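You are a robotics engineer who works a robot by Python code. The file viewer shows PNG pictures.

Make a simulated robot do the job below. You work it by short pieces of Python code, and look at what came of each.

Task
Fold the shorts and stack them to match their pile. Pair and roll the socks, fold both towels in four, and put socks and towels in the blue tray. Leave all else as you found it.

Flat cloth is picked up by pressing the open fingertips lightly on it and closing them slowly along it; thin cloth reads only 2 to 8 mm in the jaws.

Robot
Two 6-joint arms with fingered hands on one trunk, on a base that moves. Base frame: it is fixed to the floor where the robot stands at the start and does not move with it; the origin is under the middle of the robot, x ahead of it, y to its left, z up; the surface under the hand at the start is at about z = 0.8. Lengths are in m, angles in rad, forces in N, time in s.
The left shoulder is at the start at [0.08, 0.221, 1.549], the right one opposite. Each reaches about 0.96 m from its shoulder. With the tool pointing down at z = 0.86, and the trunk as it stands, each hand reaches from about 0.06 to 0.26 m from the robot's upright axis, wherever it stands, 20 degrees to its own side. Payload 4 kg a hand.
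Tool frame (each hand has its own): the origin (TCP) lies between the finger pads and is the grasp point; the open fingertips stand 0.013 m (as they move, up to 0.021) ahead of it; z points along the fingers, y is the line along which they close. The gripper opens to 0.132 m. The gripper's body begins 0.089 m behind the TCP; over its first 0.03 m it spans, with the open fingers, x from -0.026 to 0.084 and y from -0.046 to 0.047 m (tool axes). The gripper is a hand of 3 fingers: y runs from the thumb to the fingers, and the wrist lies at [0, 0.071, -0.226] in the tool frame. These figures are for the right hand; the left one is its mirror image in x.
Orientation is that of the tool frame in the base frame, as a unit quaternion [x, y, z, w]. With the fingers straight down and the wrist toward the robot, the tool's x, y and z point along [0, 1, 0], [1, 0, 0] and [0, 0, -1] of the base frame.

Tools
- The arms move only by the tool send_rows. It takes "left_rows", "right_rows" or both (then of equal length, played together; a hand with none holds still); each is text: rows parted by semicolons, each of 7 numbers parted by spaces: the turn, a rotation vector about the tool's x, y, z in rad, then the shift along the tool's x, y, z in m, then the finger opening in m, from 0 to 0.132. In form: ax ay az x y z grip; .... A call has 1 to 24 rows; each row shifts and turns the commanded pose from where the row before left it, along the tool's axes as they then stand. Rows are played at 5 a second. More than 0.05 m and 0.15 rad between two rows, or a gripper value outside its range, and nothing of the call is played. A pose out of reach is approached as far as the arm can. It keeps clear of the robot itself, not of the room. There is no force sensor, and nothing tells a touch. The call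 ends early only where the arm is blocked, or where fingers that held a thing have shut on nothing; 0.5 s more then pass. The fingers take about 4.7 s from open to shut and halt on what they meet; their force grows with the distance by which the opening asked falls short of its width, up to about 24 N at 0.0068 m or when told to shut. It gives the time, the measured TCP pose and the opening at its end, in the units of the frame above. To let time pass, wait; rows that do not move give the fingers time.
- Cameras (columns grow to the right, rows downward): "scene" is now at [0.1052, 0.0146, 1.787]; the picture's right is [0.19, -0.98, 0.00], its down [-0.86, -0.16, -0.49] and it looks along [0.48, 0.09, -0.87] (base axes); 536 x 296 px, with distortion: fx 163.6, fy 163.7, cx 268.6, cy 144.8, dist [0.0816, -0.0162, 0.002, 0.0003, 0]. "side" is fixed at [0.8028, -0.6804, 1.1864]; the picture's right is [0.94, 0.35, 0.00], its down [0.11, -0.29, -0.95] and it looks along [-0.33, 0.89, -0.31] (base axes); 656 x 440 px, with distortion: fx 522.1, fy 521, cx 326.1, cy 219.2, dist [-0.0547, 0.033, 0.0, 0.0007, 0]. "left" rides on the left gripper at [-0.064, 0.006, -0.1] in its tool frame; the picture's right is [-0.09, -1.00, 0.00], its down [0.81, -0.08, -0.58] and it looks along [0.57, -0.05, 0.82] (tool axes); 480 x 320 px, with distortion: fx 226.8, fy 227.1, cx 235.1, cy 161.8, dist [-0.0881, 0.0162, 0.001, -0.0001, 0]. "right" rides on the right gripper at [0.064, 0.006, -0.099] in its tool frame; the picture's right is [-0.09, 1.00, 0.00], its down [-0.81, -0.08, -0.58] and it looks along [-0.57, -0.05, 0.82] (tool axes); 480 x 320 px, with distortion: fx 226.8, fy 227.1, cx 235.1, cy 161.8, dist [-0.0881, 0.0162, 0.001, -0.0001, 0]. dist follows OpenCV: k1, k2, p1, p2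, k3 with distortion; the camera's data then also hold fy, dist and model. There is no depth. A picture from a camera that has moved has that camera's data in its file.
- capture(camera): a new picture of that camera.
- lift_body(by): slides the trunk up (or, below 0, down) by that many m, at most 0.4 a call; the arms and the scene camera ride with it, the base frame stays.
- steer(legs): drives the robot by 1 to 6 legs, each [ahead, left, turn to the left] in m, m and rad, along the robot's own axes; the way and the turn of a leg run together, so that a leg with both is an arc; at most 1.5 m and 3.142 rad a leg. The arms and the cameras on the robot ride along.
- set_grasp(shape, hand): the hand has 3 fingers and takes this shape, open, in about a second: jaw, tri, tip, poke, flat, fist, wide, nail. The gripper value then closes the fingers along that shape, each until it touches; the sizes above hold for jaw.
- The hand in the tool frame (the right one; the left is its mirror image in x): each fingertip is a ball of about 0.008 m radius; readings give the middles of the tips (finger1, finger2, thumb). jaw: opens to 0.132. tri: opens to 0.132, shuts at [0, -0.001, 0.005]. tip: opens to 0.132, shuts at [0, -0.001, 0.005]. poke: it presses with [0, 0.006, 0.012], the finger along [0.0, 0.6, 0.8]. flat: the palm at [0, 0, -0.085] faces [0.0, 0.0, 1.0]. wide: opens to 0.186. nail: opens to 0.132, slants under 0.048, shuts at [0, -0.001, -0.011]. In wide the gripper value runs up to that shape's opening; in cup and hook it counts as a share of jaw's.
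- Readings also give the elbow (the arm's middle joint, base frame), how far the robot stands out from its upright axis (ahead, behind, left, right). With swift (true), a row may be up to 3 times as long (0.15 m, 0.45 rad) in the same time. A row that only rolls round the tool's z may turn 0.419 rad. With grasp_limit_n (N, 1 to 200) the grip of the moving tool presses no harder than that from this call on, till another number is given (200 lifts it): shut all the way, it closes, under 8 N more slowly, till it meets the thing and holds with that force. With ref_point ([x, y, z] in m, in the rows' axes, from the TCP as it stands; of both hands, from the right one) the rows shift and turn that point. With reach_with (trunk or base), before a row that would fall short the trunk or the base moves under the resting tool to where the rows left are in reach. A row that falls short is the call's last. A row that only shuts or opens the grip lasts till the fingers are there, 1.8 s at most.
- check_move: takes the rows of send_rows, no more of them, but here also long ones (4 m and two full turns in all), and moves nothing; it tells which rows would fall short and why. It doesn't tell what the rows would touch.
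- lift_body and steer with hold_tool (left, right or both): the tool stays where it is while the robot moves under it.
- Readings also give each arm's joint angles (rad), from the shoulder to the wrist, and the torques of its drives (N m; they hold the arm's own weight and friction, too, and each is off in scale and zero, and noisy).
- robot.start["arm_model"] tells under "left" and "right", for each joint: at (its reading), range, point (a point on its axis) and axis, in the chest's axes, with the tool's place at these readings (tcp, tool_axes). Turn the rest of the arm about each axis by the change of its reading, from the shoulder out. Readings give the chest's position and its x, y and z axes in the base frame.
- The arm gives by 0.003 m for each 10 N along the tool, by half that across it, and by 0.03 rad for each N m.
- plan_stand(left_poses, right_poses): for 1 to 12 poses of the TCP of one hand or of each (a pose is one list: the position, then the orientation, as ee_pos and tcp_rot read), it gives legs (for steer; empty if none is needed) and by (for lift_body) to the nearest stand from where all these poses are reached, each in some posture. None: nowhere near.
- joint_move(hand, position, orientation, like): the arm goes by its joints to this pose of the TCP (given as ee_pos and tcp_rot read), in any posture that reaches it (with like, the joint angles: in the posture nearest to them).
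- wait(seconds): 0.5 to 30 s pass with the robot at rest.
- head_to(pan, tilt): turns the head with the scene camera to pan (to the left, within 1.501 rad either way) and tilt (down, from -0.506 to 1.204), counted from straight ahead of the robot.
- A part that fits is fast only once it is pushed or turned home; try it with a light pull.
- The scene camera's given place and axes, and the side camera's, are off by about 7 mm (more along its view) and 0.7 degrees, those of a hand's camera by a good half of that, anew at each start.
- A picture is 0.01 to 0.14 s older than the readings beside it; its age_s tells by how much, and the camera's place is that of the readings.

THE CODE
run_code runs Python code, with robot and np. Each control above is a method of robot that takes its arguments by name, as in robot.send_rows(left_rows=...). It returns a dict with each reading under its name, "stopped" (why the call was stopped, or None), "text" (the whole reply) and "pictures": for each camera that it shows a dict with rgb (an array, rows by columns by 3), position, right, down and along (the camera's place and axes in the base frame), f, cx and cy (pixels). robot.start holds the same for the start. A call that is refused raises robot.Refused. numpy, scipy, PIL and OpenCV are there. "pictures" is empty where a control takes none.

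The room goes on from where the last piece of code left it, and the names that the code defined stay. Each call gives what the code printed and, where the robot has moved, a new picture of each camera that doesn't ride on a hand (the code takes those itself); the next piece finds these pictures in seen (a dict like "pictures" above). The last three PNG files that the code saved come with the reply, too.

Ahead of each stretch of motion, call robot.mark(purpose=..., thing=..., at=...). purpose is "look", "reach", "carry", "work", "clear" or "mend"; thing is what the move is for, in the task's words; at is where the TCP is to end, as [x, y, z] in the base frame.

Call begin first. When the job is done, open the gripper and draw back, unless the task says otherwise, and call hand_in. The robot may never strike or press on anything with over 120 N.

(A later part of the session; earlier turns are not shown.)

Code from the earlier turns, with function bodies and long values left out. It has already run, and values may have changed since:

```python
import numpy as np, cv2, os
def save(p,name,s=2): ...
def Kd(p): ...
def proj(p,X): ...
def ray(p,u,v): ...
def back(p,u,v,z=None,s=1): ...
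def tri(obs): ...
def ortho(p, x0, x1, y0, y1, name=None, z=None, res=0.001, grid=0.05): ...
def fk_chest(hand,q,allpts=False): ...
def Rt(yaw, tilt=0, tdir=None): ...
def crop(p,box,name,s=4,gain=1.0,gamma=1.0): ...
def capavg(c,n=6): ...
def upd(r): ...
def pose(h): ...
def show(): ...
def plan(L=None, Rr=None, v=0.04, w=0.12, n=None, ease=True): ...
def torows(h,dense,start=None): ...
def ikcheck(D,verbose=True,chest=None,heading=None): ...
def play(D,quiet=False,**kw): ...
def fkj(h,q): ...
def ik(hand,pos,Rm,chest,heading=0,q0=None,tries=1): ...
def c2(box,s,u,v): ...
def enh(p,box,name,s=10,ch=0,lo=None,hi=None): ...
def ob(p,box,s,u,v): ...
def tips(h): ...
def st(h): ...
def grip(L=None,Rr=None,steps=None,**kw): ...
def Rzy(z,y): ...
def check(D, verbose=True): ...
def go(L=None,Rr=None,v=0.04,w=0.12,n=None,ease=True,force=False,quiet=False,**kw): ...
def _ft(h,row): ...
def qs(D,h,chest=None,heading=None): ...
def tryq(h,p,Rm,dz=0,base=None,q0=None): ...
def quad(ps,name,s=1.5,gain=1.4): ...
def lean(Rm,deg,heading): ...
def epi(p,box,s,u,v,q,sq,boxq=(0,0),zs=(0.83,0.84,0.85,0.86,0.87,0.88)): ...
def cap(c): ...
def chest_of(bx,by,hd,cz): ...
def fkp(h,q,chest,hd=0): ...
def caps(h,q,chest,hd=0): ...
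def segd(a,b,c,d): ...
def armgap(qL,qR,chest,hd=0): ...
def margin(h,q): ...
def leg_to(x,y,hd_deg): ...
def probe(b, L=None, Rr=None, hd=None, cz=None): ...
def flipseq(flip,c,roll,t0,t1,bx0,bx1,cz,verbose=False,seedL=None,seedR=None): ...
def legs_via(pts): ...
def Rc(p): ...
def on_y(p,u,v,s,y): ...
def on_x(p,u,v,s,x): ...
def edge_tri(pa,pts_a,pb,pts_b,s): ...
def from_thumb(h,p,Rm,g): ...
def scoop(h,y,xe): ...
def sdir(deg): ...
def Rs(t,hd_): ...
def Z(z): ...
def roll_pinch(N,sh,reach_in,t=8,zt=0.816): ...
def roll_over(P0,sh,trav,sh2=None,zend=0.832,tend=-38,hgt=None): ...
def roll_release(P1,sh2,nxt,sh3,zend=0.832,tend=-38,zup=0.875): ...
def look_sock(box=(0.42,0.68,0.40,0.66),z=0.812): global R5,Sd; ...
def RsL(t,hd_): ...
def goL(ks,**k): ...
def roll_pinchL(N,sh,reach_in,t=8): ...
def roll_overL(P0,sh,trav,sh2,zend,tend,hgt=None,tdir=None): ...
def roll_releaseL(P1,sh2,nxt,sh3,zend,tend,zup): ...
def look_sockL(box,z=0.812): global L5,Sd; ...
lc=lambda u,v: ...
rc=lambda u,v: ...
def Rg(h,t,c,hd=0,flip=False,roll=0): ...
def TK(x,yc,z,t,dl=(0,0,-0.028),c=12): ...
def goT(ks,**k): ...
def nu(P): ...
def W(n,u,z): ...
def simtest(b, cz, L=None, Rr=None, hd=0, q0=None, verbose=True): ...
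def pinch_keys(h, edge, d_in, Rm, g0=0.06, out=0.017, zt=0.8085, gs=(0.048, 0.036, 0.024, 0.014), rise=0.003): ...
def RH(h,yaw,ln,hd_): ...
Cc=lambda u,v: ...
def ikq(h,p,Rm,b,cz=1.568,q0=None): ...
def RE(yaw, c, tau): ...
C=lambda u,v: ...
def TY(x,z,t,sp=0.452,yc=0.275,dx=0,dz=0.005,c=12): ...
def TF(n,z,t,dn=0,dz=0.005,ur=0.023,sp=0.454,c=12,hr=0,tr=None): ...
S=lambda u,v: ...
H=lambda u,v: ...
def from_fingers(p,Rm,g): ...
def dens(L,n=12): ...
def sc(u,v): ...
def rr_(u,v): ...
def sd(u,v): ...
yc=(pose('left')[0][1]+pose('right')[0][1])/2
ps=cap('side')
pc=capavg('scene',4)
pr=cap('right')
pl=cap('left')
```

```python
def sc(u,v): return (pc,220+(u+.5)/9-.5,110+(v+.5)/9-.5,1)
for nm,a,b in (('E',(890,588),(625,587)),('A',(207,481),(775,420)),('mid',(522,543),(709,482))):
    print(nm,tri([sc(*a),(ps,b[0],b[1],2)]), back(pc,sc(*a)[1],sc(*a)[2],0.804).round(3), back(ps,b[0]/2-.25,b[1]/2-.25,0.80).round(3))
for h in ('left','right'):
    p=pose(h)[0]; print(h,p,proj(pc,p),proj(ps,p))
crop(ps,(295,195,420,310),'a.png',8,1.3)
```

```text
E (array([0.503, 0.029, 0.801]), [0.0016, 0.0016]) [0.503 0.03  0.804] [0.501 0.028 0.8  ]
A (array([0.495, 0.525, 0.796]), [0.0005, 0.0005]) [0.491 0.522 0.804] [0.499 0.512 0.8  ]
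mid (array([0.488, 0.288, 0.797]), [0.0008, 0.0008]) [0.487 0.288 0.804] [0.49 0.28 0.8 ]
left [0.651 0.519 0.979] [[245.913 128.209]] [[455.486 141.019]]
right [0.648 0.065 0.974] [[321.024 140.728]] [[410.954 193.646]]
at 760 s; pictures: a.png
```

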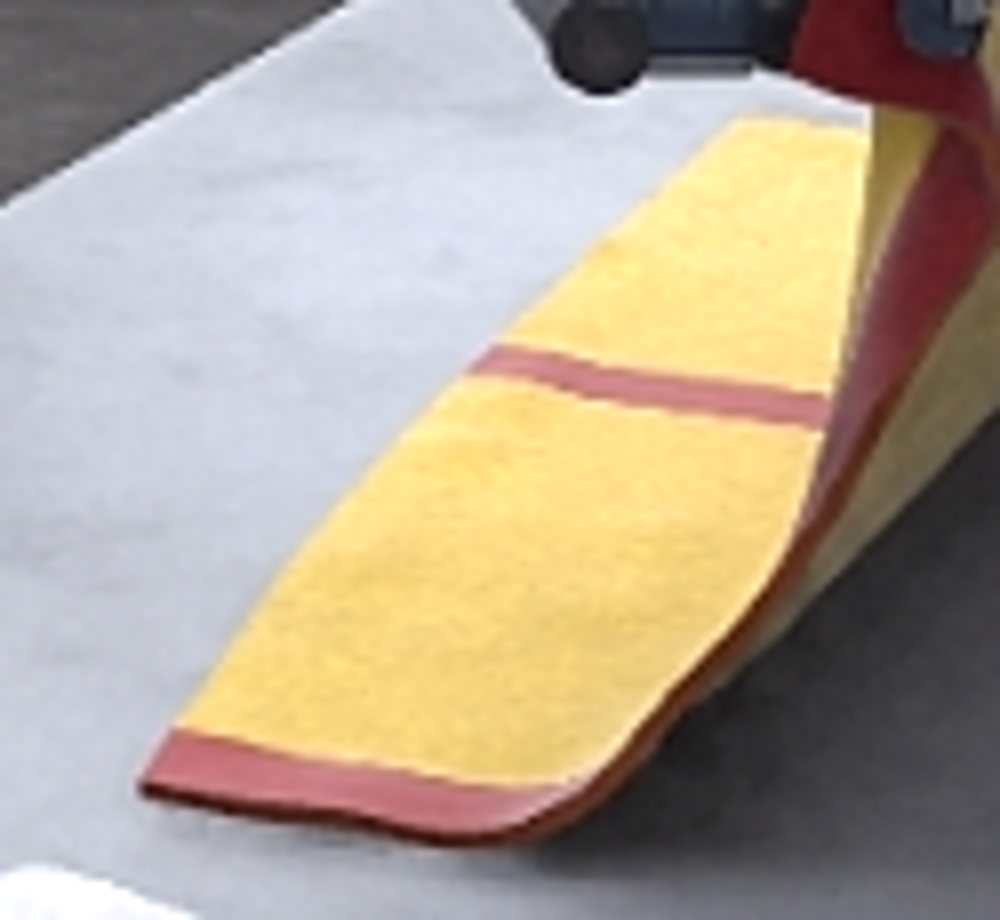

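```python
C0=np.array([0.499,0.029,0]); thd=0.8; NN=np.array([np.cos(np.radians(thd)),np.sin(np.radians(thd)),0]); UU=np.array([-NN[1],NN[0],0])
robot.mark(purpose='work',thing='yellow towel',at=[0.517,0.058,0.828])
kw=dict(ur=0.030,sp=0.455)
goT([TF(0.14,0.945,48,dn=0,dz=0.008,**kw),TF(0.10,0.905,43,dn=-0.004,dz=0.008,**kw),TF(0.06,0.868,39,dn=-0.008,dz=0.005,**kw),TF(0.026,0.838,37,dn=-0.012,dz=0.0,**kw)],v=0.018)
ps=cap('side'); crop(ps,(280,180,440,320),'side.png',7,1.3); pc=capavg('scene',4); crop(pc,(220,110,350,190),'a.png',9,1.2)
pr=cap('right'); pl=cap('left'); quad([pl,pr],'b.png',s=1.5,gain=1.2)
```

```text
left rows 13 bad [] margin 0.56 (5, 5) maxstep 0.03 end q [ 0.23  0.    0.    1.27  0.15 -1.37 -0.38]
right rows 13 bad [] margin 0.61 (5, 5) maxstep 0.05 end q [ 0.07  0.04  0.    1.23  0.16 -1.35 -0.26]
check ok
left err [-0.002 -0.001  0.002] rot 0.004
right err [-0.001  0.     0.001] rot 0.006
left [0.504 0.513 0.84 ] z [ 0.59 -0.2  -0.78] y [0.8  0.01 0.6 ] open 0.0 q [ 0.22 -0.01  0.    1.29  0.14 -1.38 -0.38]
right [0.523 0.06  0.839] z [ 0.59  0.21 -0.78] y [0.8  0.01 0.61] open 0.0084 q [ 0.07  0.03  0.    1.25  0.16 -1.35 -0.26]
base [0.0023, 0.2617, -0.004] chest [0.004, 0.2615, 1.5681] t 763.4 stopped None
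at 763 s; pictures: scene, side, side.png, a.png, b.png
```

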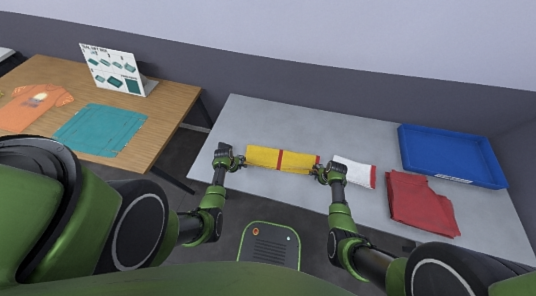

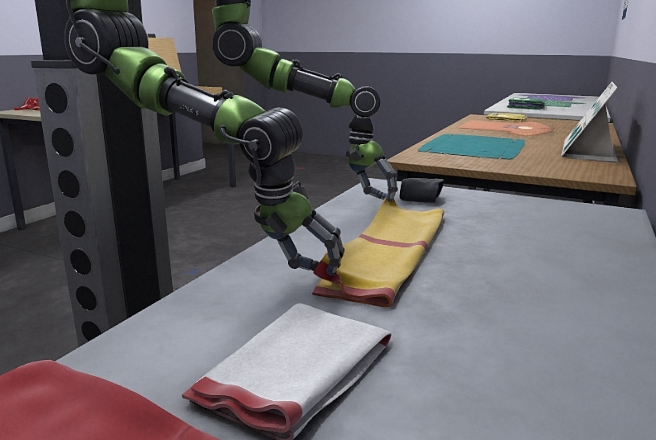

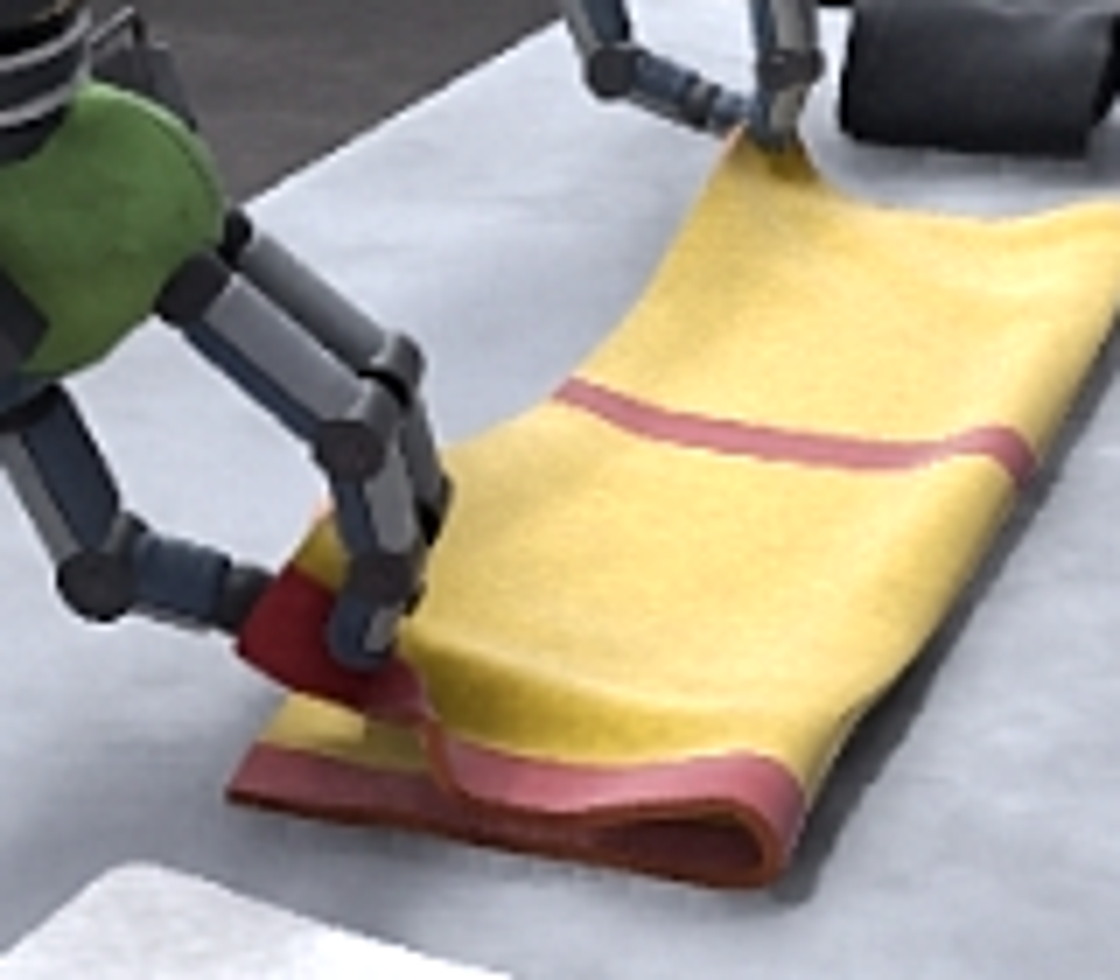

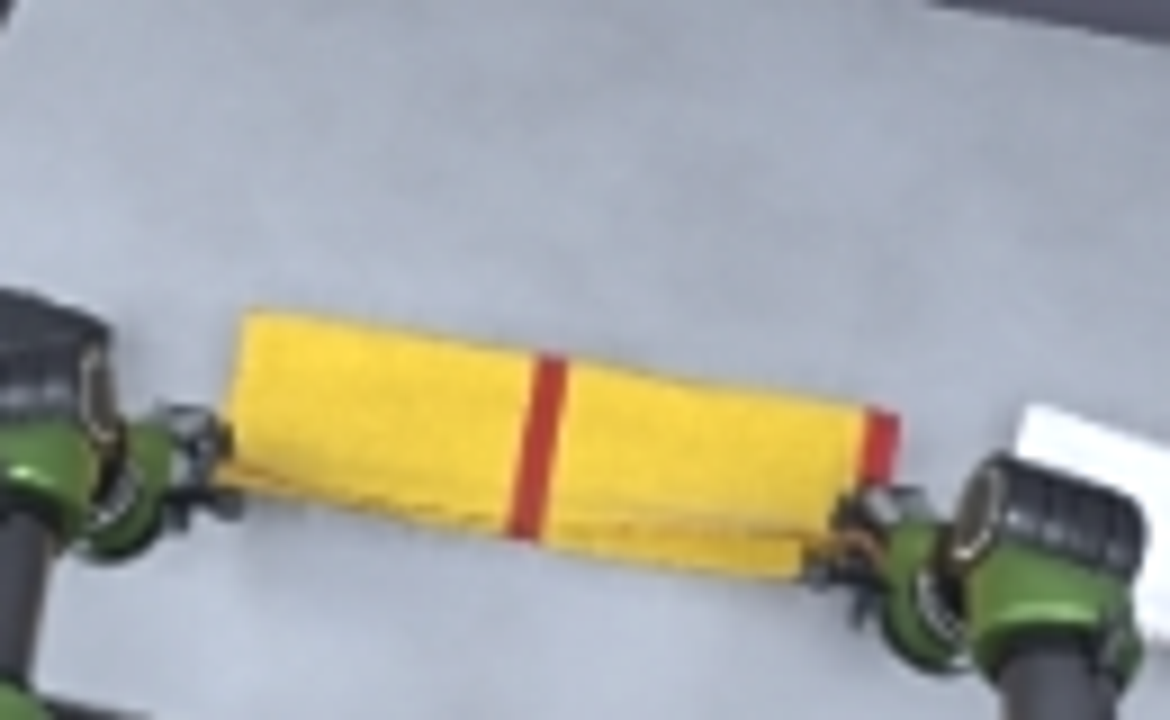

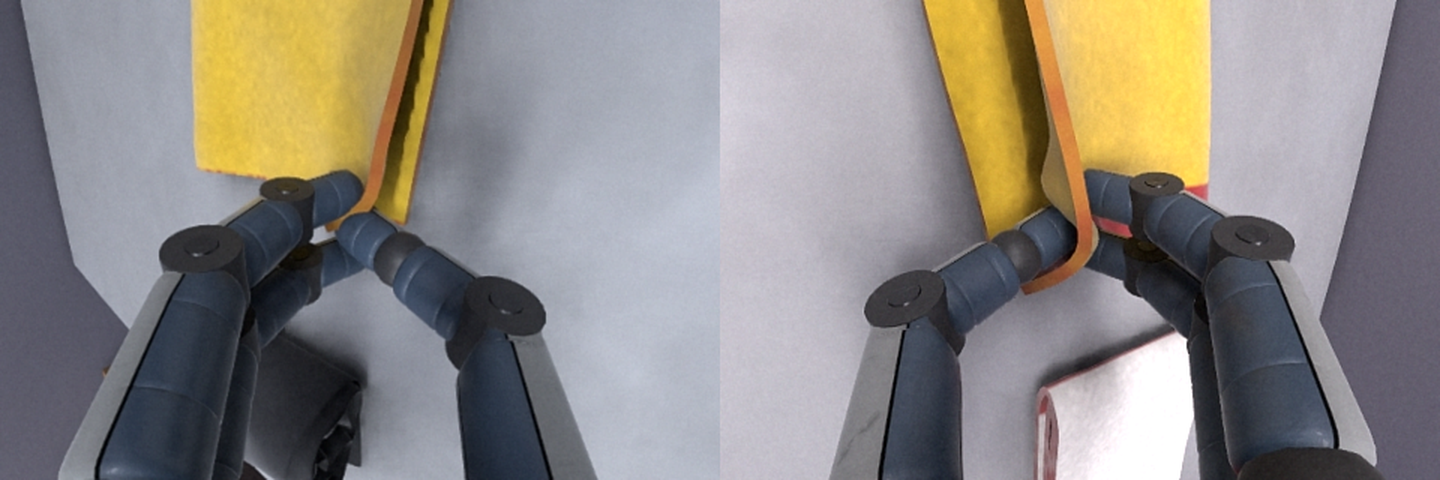

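```python
a,b_=TF(0.021,0.829,37,dn=-0.014,dz=-0.003,**kw)
goT([(a,b_)],v=0.01,quiet=True)
def relkeys(h,k):
    p,m,g=k; th=np.array(p)+m@np.array([0,-0.009,0.004]); out=[]
    for g in (0.016,0.032): out.append(from_thumb(h,th,m,g))
    return out,th,m
kl,thl,ml=relkeys('left',a); kr,thr,mr=relkeys('right',b_)
robot.mark(purpose='clear',thing='yellow towel',at=[0.46,0.05,0.88])
go(L=kl,Rr=kr,v=0.006,quiet=True)
grip(L=[0.032],Rr=[0.032])
go(L=[from_thumb('left',thl+[-0.03,0.006,0.002],ml,0.032),from_thumb('left',thl+[-0.07,0.015,0.06],ml,0.04)],
   Rr=[from_thumb('right',thr+[-0.042,-0.008,0.002],mr,0.032),from_thumb('right',thr+[-0.075,-0.015,0.06],mr,0.04)],v=0.016)
ps=cap('side'); crop(ps,(280,180,460,320),'side.png',7,1.3); pc=capavg('scene',4); crop(pc,(220,110,350,190),'a.png',9,1.2)
pr=cap('right'); pl=cap('left'); quad([pl,pr],'b.png',s=1.5,gain=1.2)
```

```text
check ok
check ok
left rows 9 bad [] margin 0.44 (5, 8) maxstep 0.08 end q [ 0.32 -0.19  0.    1.64  0.13 -1.57 -0.44]
right rows 9 bad [] margin 0.45 (5, 8) maxstep 0.07 end q [ 0.14 -0.17  0.    1.64  0.15 -1.56 -0.29]
check ok
left err [ 0.     0.    -0.001] rot 0.007
right err [-0.     0.001  0.   ] rot 0.004
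left [0.445 0.53  0.897] z [ 0.59 -0.21 -0.78] y [0.8  0.01 0.6 ] open 0.038 q [ 0.33 -0.2   0.    1.65  0.14 -1.57 -0.45]
right [0.46  0.045 0.901] z [ 0.59  0.22 -0.78] y [0.8  0.01 0.6 ] open 0.0388 q [ 0.14 -0.18  0.    1.65  0.15 -1.56 -0.3 ]
base [0.0023, 0.2617, -0.004] chest [0.0035, 0.2615, 1.5681] t 768.6 stopped None
at 769 s; pictures: scene, side, side.png, a.png, b.png
```

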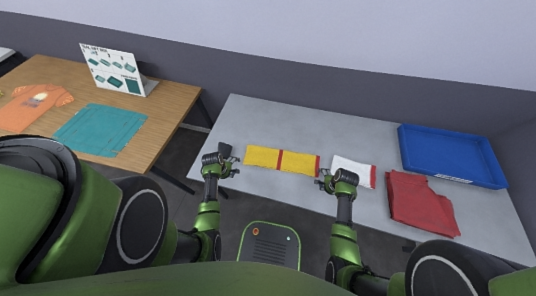

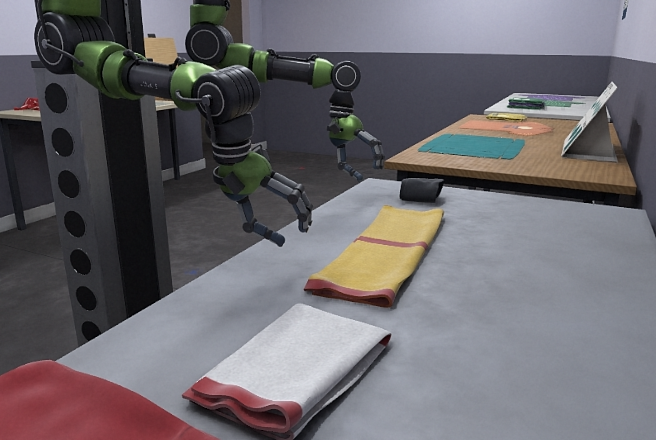

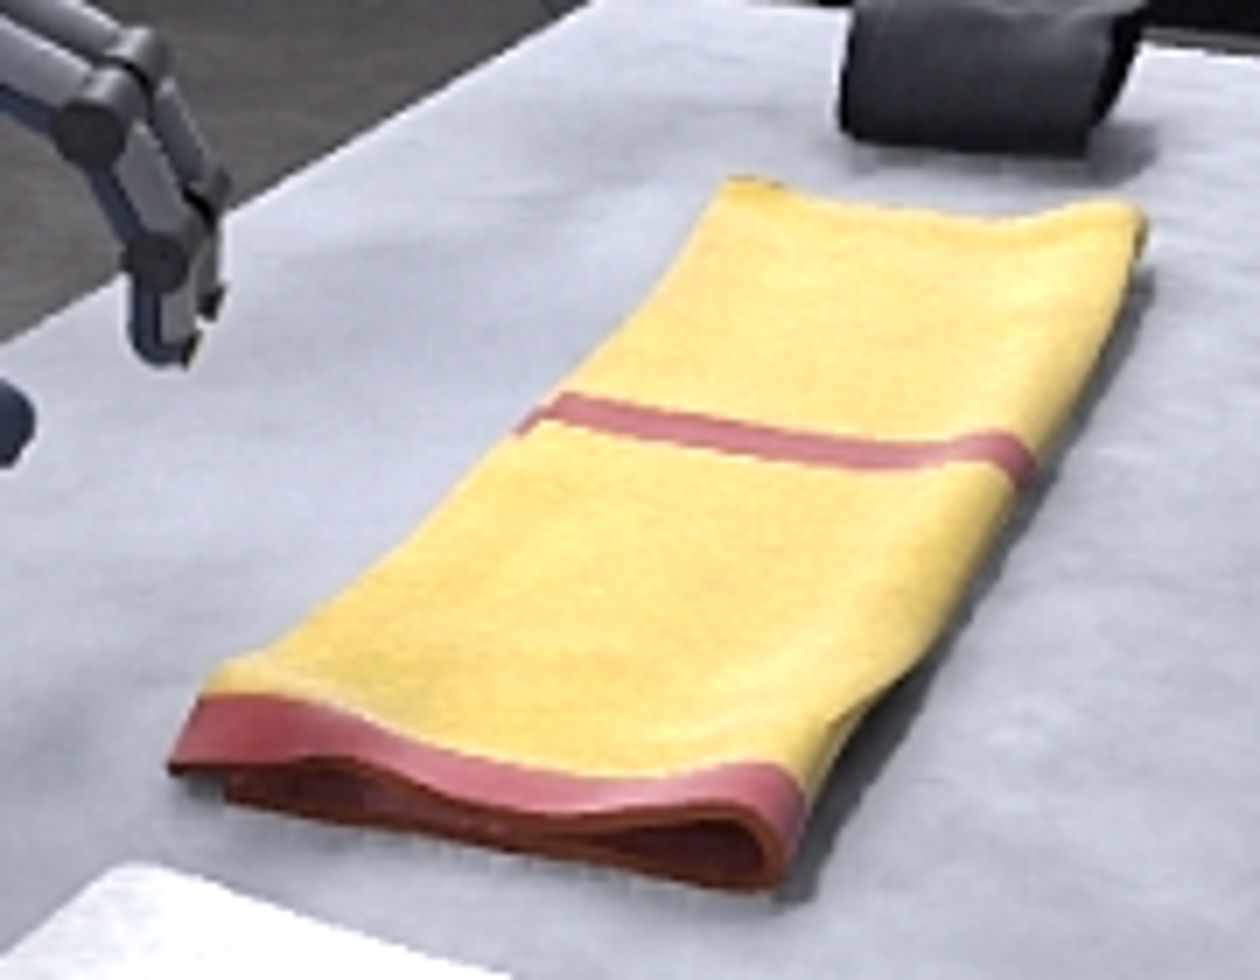

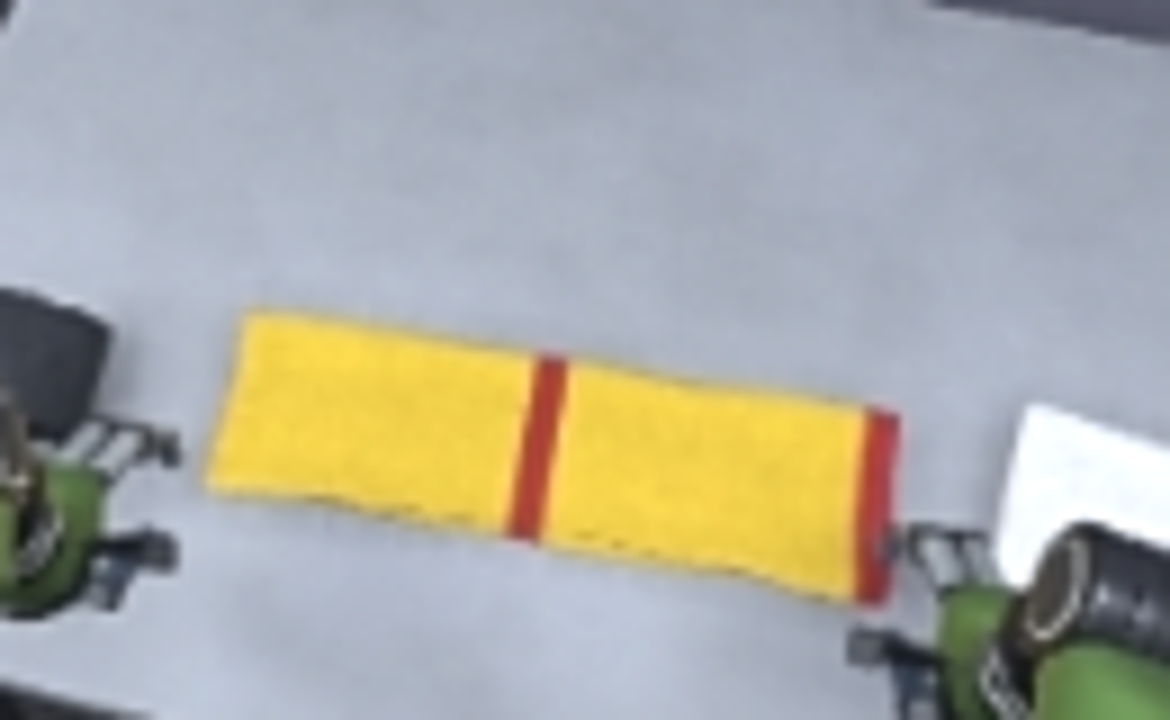

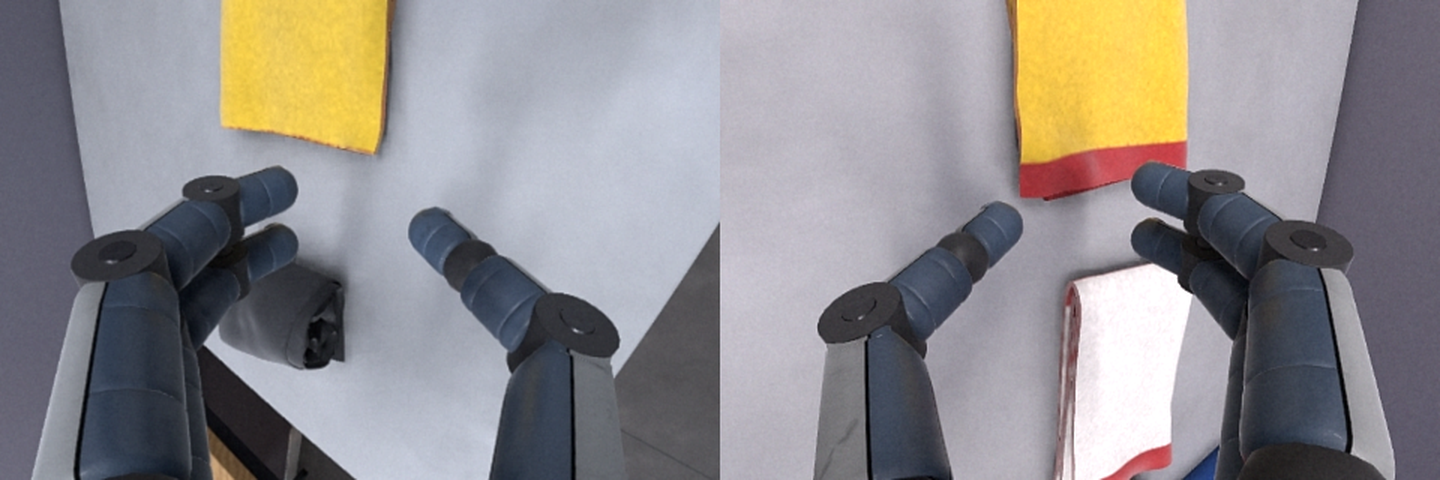

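```python
def sc(u,v): return (pc,220+(u+.5)/9-.5,110+(v+.5)/9-.5,1)
def sd(u,v): return (ps,280+(u+.5)/7-.5,180+(v+.5)/7-.5,1)
print('near left',tri([sc(205,487),sd(725,180)]),back(pl,376/1.5,154/1.5,0.81).round(3))
print('far left',tri([sc(246,312),sd(1140,215)]),back(pl,222/1.5,126/1.5,0.818).round(3))
print('near right top',tri([sc(884,607),sd(167,765)]),back(pr,(1020-720)/1.5,197/1.5,0.815).round(3))
print('far right',tri([sc(901,415),sd(783,840)]))
print('stripe',back(pc,sc(540,450)[1],sc(540,450)[2],0.81).round(3))
hd2=thd+90
R1=lean(Rs(-5,hd2),4,thd)
edge=np.array([0.565,0.523,0.81])
ks=pinch_keys('right',edge,-UU,R1,g0=0.048,gs=(0.036,0.024,0.014))
print(np.round([k[0] for k in ks],3))
bb=(0.115,0.40)
arc=[(W(0.066,u,z),lean(Rs(t,hd2),4,thd),0) for u,z,t in ((0.355,0.945,0),(0.26,1.0,5),(0.18,0.975,10),(0.09,0.91,15),(0.04,0.878,20),(0.04,0.84,20))]
print(np.round([k[0] for k in arc],3))
simtest(bb,1.568,Rr=[(ks[0][0]+[0,0,0.08],R1,0.048)]+ks+arc)
for p,ln in (((0.47,0.80,0.98),25),((0.50,0.78,0.96),20),((0.555,0.657,0.83),5)):
    q,e,m=ikq('left',p,lean(Rt(90),ln,0),bb); print(p,q.round(2),e,m)
```

```text
near left (array([0.484, 0.522, 0.807]), [0.0007, 0.0007]) [0.493 0.516 0.81 ]
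far left (array([0.631, 0.529, 0.808]), [0.0001, 0.0001]) [0.638 0.517 0.818]
near right top (array([0.485, 0.032, 0.804]), [0.0015, 0.0015]) [0.482 0.039 0.815]
far right (array([0.634, 0.028, 0.812]), [0.0, 0.0])
stripe [0.556 0.286 0.81 ]
[[0.565 0.507 0.815]
 [0.565 0.501 0.815]
 [0.565 0.495 0.814]
 [0.565 0.49  0.817]]
[[0.56  0.385 0.945]
 [0.561 0.29  1.   ]
 [0.562 0.21  0.975]
 [0.564 0.12  0.91 ]
 [0.564 0.07  0.878]
 [0.564 0.07  0.84 ]]
right rows 51 bad [] margin 0.14 (5, 45) maxstep 2.33 end q [ 0.61  0.33  0.    0.73  0.82 -1.75  0.75]
(0.47, 0.8, 0.98) [ 0.95 -0.19  0.    1.85  0.76 -1.97  0.66] 8.045186199745426e-05 0.03407025766986371
(0.5, 0.78, 0.96) [ 0.79 -0.15  0.    1.77  0.73 -1.89  0.79] 6.17853877644579e-07 0.12099919807668202
(0.555, 0.657, 0.83) [ 0.31  0.01  0.    1.25  0.69 -1.46  1.08] 4.318144271298921e-07 0.5429912230228482
at 769 s; pictures: none, as the robot has not moved
```

```python
for bb in ((0.115,0.40),(0.10,0.35)):
    q=None
    q,e,m=ikq('right',(0.565,0.40,0.92),lean(Rt(-45),20,0),bb)
    for k in [(ks[0][0]+[0,0,0.08],R1,0.048)]+ks[:1]+arc:
        q,e,m=ikq('right',k[0],k[1],bb,q0=q); print(bb,np.round(k[0],3),q.round(2),round(e,4),round(m,2))
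```

```text
(0.115, 0.4) [0.565 0.507 0.895] [-0.67  0.22  0.    1.21  0.51 -1.05  2.03] 0.0 0.96
(0.115, 0.4) [0.565 0.507 0.815] [-0.67  0.33  0.    0.79  0.64 -0.79  1.82] 0.0 0.76
(0.115, 0.4) [0.56  0.385 0.945] [-0.37 -0.01  0.    1.63  0.65 -1.33  1.83] 0.0 0.68
(0.115, 0.4) [0.561 0.29  1.   ] [-0.06 -0.07  0.    1.83  0.78 -1.62  1.69] 0.0 0.39
(0.115, 0.4) [0.562 0.21  0.975] [ 0.21 -0.05  0.    1.71  0.88 -1.76  1.44] 0.0 0.25
(0.115, 0.4) [0.564 0.12  0.91 ] [ 0.48  0.08  0.    1.33  0.87 -1.84  1.1 ] 0.0 0.17
(0.115, 0.4) [0.564 0.07  0.878] [ 0.61  0.25  0.    0.99  0.85 -1.86  0.88] 0.0 0.14
(0.115, 0.4) [0.564 0.07  0.84 ] [ 0.61  0.33  0.    0.73  0.82 -1.75  0.75] 0.0 0.26
(0.1, 0.35) [0.565 0.507 0.895] [-0.73  0.36  0.    1.01  0.51 -0.96  2.05] 0.0 0.95
(0.1, 0.35) [0.565 0.507 0.815] [-0.73  0.6   0.    0.32  0.78 -0.6   1.68] 0.0001 0.28
(0.1, 0.35) [0.56  0.385 0.945] [-0.47  0.08  0.    1.52  0.62 -1.26  1.91] 0.0 0.75
(0.1, 0.35) [0.561 0.29  1.   ] [-0.19 -0.02  0.    1.77  0.76 -1.53  1.78] 0.0 0.48
(0.1, 0.35) [0.562 0.21  0.975] [ 0.07 -0.03  0.    1.69  0.88 -1.65  1.53] 0.0 0.36
(0.1, 0.35) [0.564 0.12  0.91 ] [ 0.35  0.07  0.    1.35  0.91 -1.74  1.18] 0.0 0.27
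(0.1, 0.35) [0.564 0.07  0.878] [ 0.5   0.2   0.    1.05  0.91 -1.79  0.97] 0.0 0.22
(0.1, 0.35) [0.564 0.07  0.84 ] [ 0.5   0.27  0.    0.82  0.89 -1.69  0.84] 0.0 0.32
at 769 s; pictures: none, as the robot has not moved
```

```python
robot.mark(purpose='reach',thing='yellow towel',at=[0.565,0.507,0.815])
RLs=lean(Rt(90),20,0)
go(L=[((0.405,0.62,0.96),RLs,0.095)],Rr=[((0.452,0.369,0.885),R1,0.048)],v=0.04,w=0.13)
r=upd(robot.steer(legs=legs_via([(0.115,0.40,0)]))); show()
pr=cap('right'); pl=cap('left'); quad([pl,pr],'b.png',s=1.5,gain=1.2); ps=cap('side')
ortho(pr,0.45,0.70,0.40,0.62,'a.png',z=0.808)
```

```text
left rows 15 bad [] margin 0.17 (5, 11) maxstep 0.10 end q [ 0.71 -0.15  0.    1.77  0.75 -1.83  0.86]
right rows 15 bad [] margin 0.44 (5, 1) maxstep 0.20 end q [-0.67  0.23  0.    1.16  0.52 -1.01  2.  ]
check ok
left err [-0.001 -0.001  0.   ] rot 0.003
right err [ 0.001 -0.001 -0.002] rot 0.006
left [0.404 0.62  0.96 ] z [ 0.34  0.   -0.94] y [-0.  1.  0.] open 0.0976 q [ 0.71 -0.17  0.    1.79  0.75 -1.83  0.86]
right [0.453 0.368 0.883] z [ 0.07 -0.09 -0.99] y [ 0.01 -1.    0.09] open 0.0464 q [-0.67  0.22  0.    1.17  0.52 -1.01  2.  ]
base [0.0023, 0.2617, -0.004] chest [0.0038, 0.2628, 1.5681] t 772.9 stopped None
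left [0.514 0.757 0.961] z [ 0.34  0.   -0.94] y [-0.  1.  0.] open 0.0976 q [ 0.71 -0.17  0.    1.79  0.75 -1.83  0.86]
right [0.564 0.506 0.883] z [ 0.07 -0.09 -0.99] y [ 0.01 -1.    0.09] open 0.0464 q [-0.67  0.22  0.    1.18  0.51 -1.02  2.01]
base [0.1148, 0.3952, -0.004] chest [0.115, 0.3983, 1.5681] t 775.3 stopped None
at 775 s; pictures: scene, side, b.png, a.png
```

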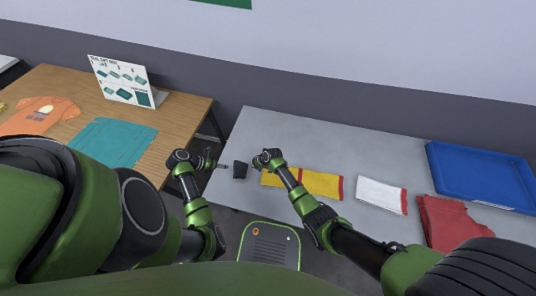

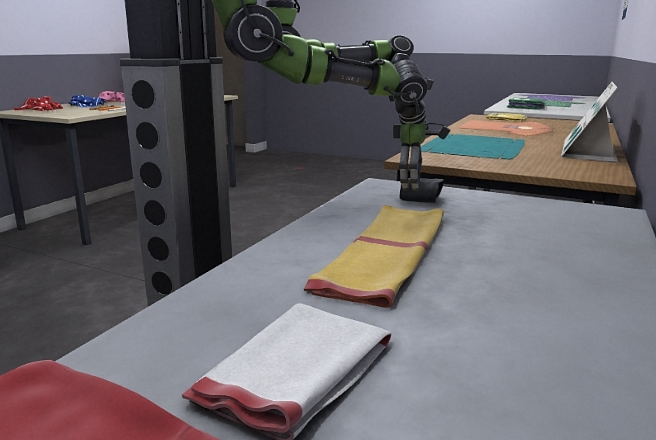

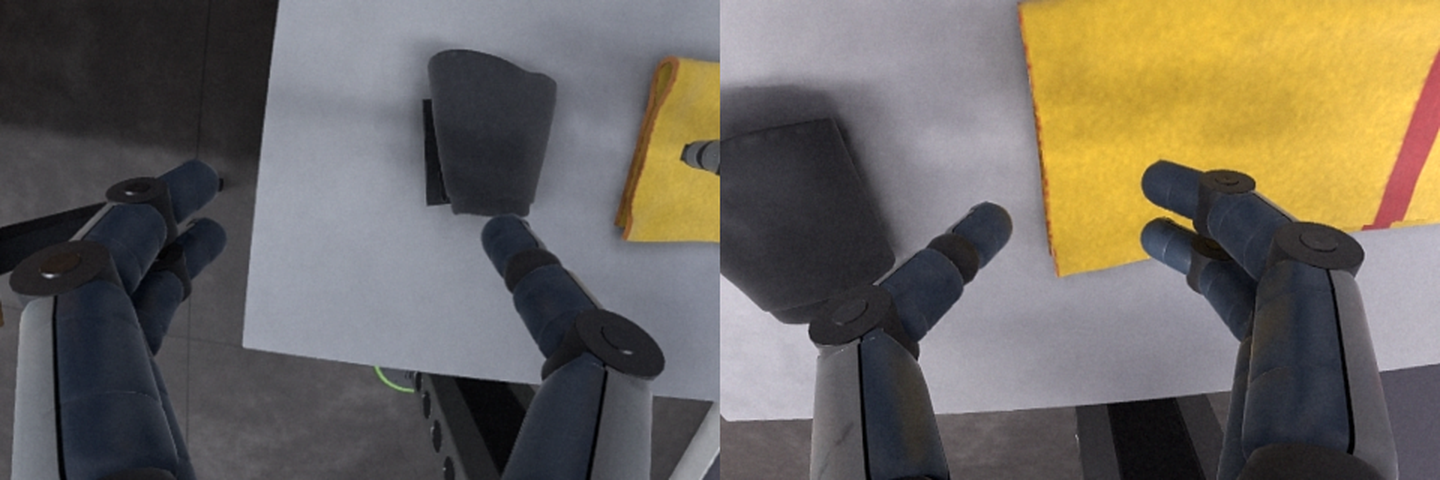

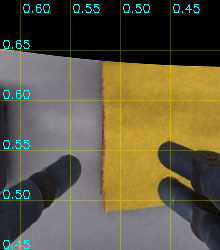

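```python
crop(pl,(390,25,480,175),'a.png',7,1.4)
for u,v in ((1020,6),(1035,130),(1045,200),(1057,274)): print(back(pr,(u-720)/1.5,v/1.5,0.808).round(3))
for u,v in ((661,60),(637,150),(614,225)): print('low',back(pl,u/1.5,v/1.5,0.803).round(3))
print('near top corner',tri([(pr,(1057-720)/1.5,274/1.5,1),(pl,622/1.5,239/1.5,1)]))
```

```text
[0.637 0.518 0.808]
[0.582 0.518 0.808]
[0.543 0.518 0.808]
[0.491 0.517 0.808]
low [0.642 0.513 0.803]
low [0.569 0.515 0.803]
low [0.503 0.518 0.803]
near top corner (array([0.494, 0.516, 0.813]), [0.0005, 0.0005])
at 775 s; pictures: a.png
```

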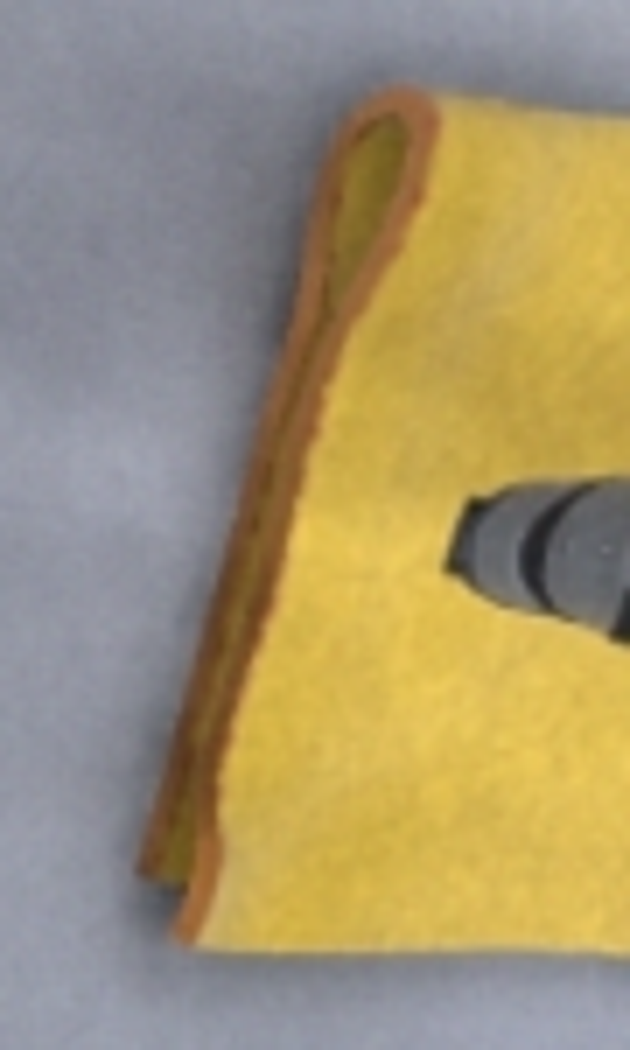

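```python
edge=np.array([0.566,0.518,0.81])
ks=pinch_keys('right',edge,-UU,R1,g0=0.048,gs=(0.036,0.024,0.014))
go(Rr=[(ks[0][0]+[0,0,0.02],R1,0.048),ks[0]],v=[0.025,0.008],quiet=True)
print(tips('right')); p0=cap('right'); l0=cap('left')
go(Rr=ks[1:],v=0.004,n=7,quiet=True)
grip(Rr=[0]); show(); print(tips('right'))
pr=cap('right'); pl=cap('left'); quad([l0,p0,pl,pr],'b.png',s=1.5,gain=1.2)
```

```text
check ok
[[0.579 0.471 0.816]
 [0.555 0.472 0.814]
 [0.568 0.535 0.81 ]]
check ok
left [0.515 0.758 0.96 ] z [ 0.34  0.   -0.94] y [-0.  1.  0.] open 0.0976 q [ 0.71 -0.17  0.    1.79  0.75 -1.83  0.86]
right [0.567 0.487 0.817] z [ 0.08 -0.09 -0.99] y [ 0.01 -1.    0.09] open 0.0168 q [-0.62  0.28  0.    0.89  0.63 -0.83  1.8 ]
base [0.1148, 0.3952, -0.004] chest [0.1154, 0.3996, 1.5681] t 779.6 stopped None
[[0.579 0.476 0.818]
 [0.555 0.476 0.816]
 [0.567 0.497 0.815]]
at 780 s; pictures: scene, side, b.png
```

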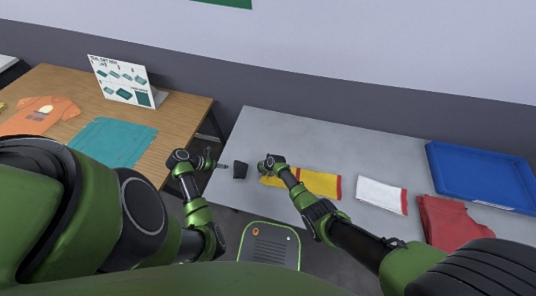

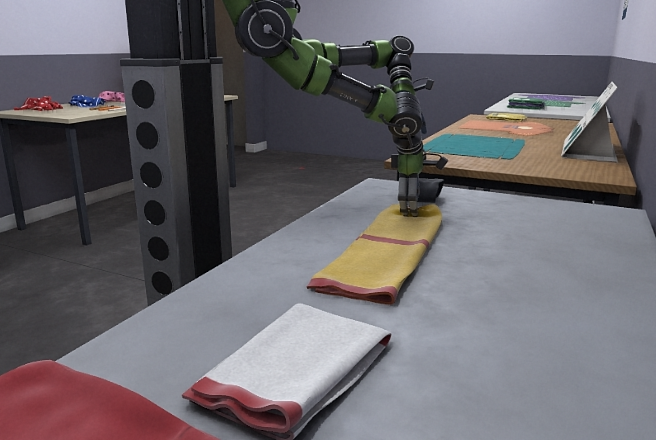

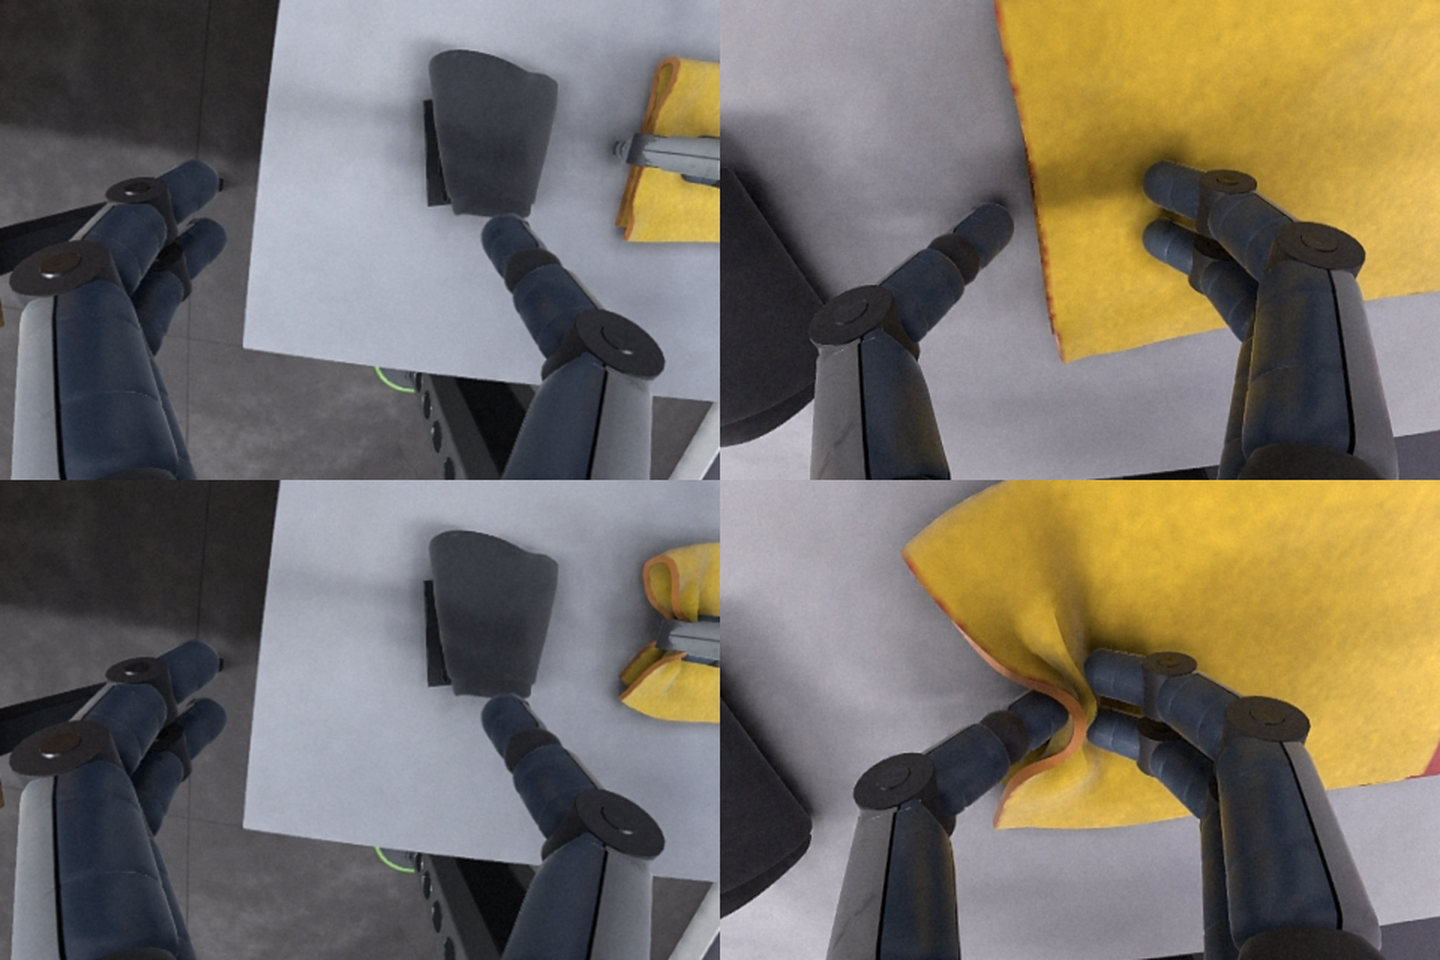

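```python
robot.mark(purpose='work',thing='yellow towel',at=[0.565,0.075,0.84])
def RA(t): return lean(Rs(t,hd2),4,thd)
go(Rr=[((0.566,0.468,0.86),RA(-4),0),((0.565,0.39,0.945),RA(0),0)],v=0.018)
pr=cap('right'); pl=cap('left'); quad([pl,pr],'b.png',s=1.5,gain=1.2); ps=cap('side'); crop(ps,(280,110,460,320),'side.png',5,1.3)
pc=capavg('scene',4); crop(pc,(230,135,360,215),'a.png',9,1.2)
```

```text
right rows 11 bad [] margin 0.68 (5, 10) maxstep 0.11 end q [-0.38  0.01  0.    1.59  0.65 -1.32  1.84]
check ok
right err [-0.001 -0.002 -0.002] rot 0.011
left [0.515 0.758 0.96 ] z [ 0.34  0.   -0.94] y [-0.  1.  0.] open 0.0976 q [ 0.71 -0.17  0.    1.79  0.75 -1.83  0.86]
right [0.564 0.388 0.943] z [ 0.06 -0.   -1.  ] y [ 0.01 -1.    0.  ] open 0.0148 q [-0.38  0.    0.    1.61  0.64 -1.33  1.84]
base [0.1148, 0.3952, -0.004] chest [0.1159, 0.3988, 1.5681] t 782.7 stopped None
at 783 s; pictures: scene, side, b.png, side.png, a.png
```

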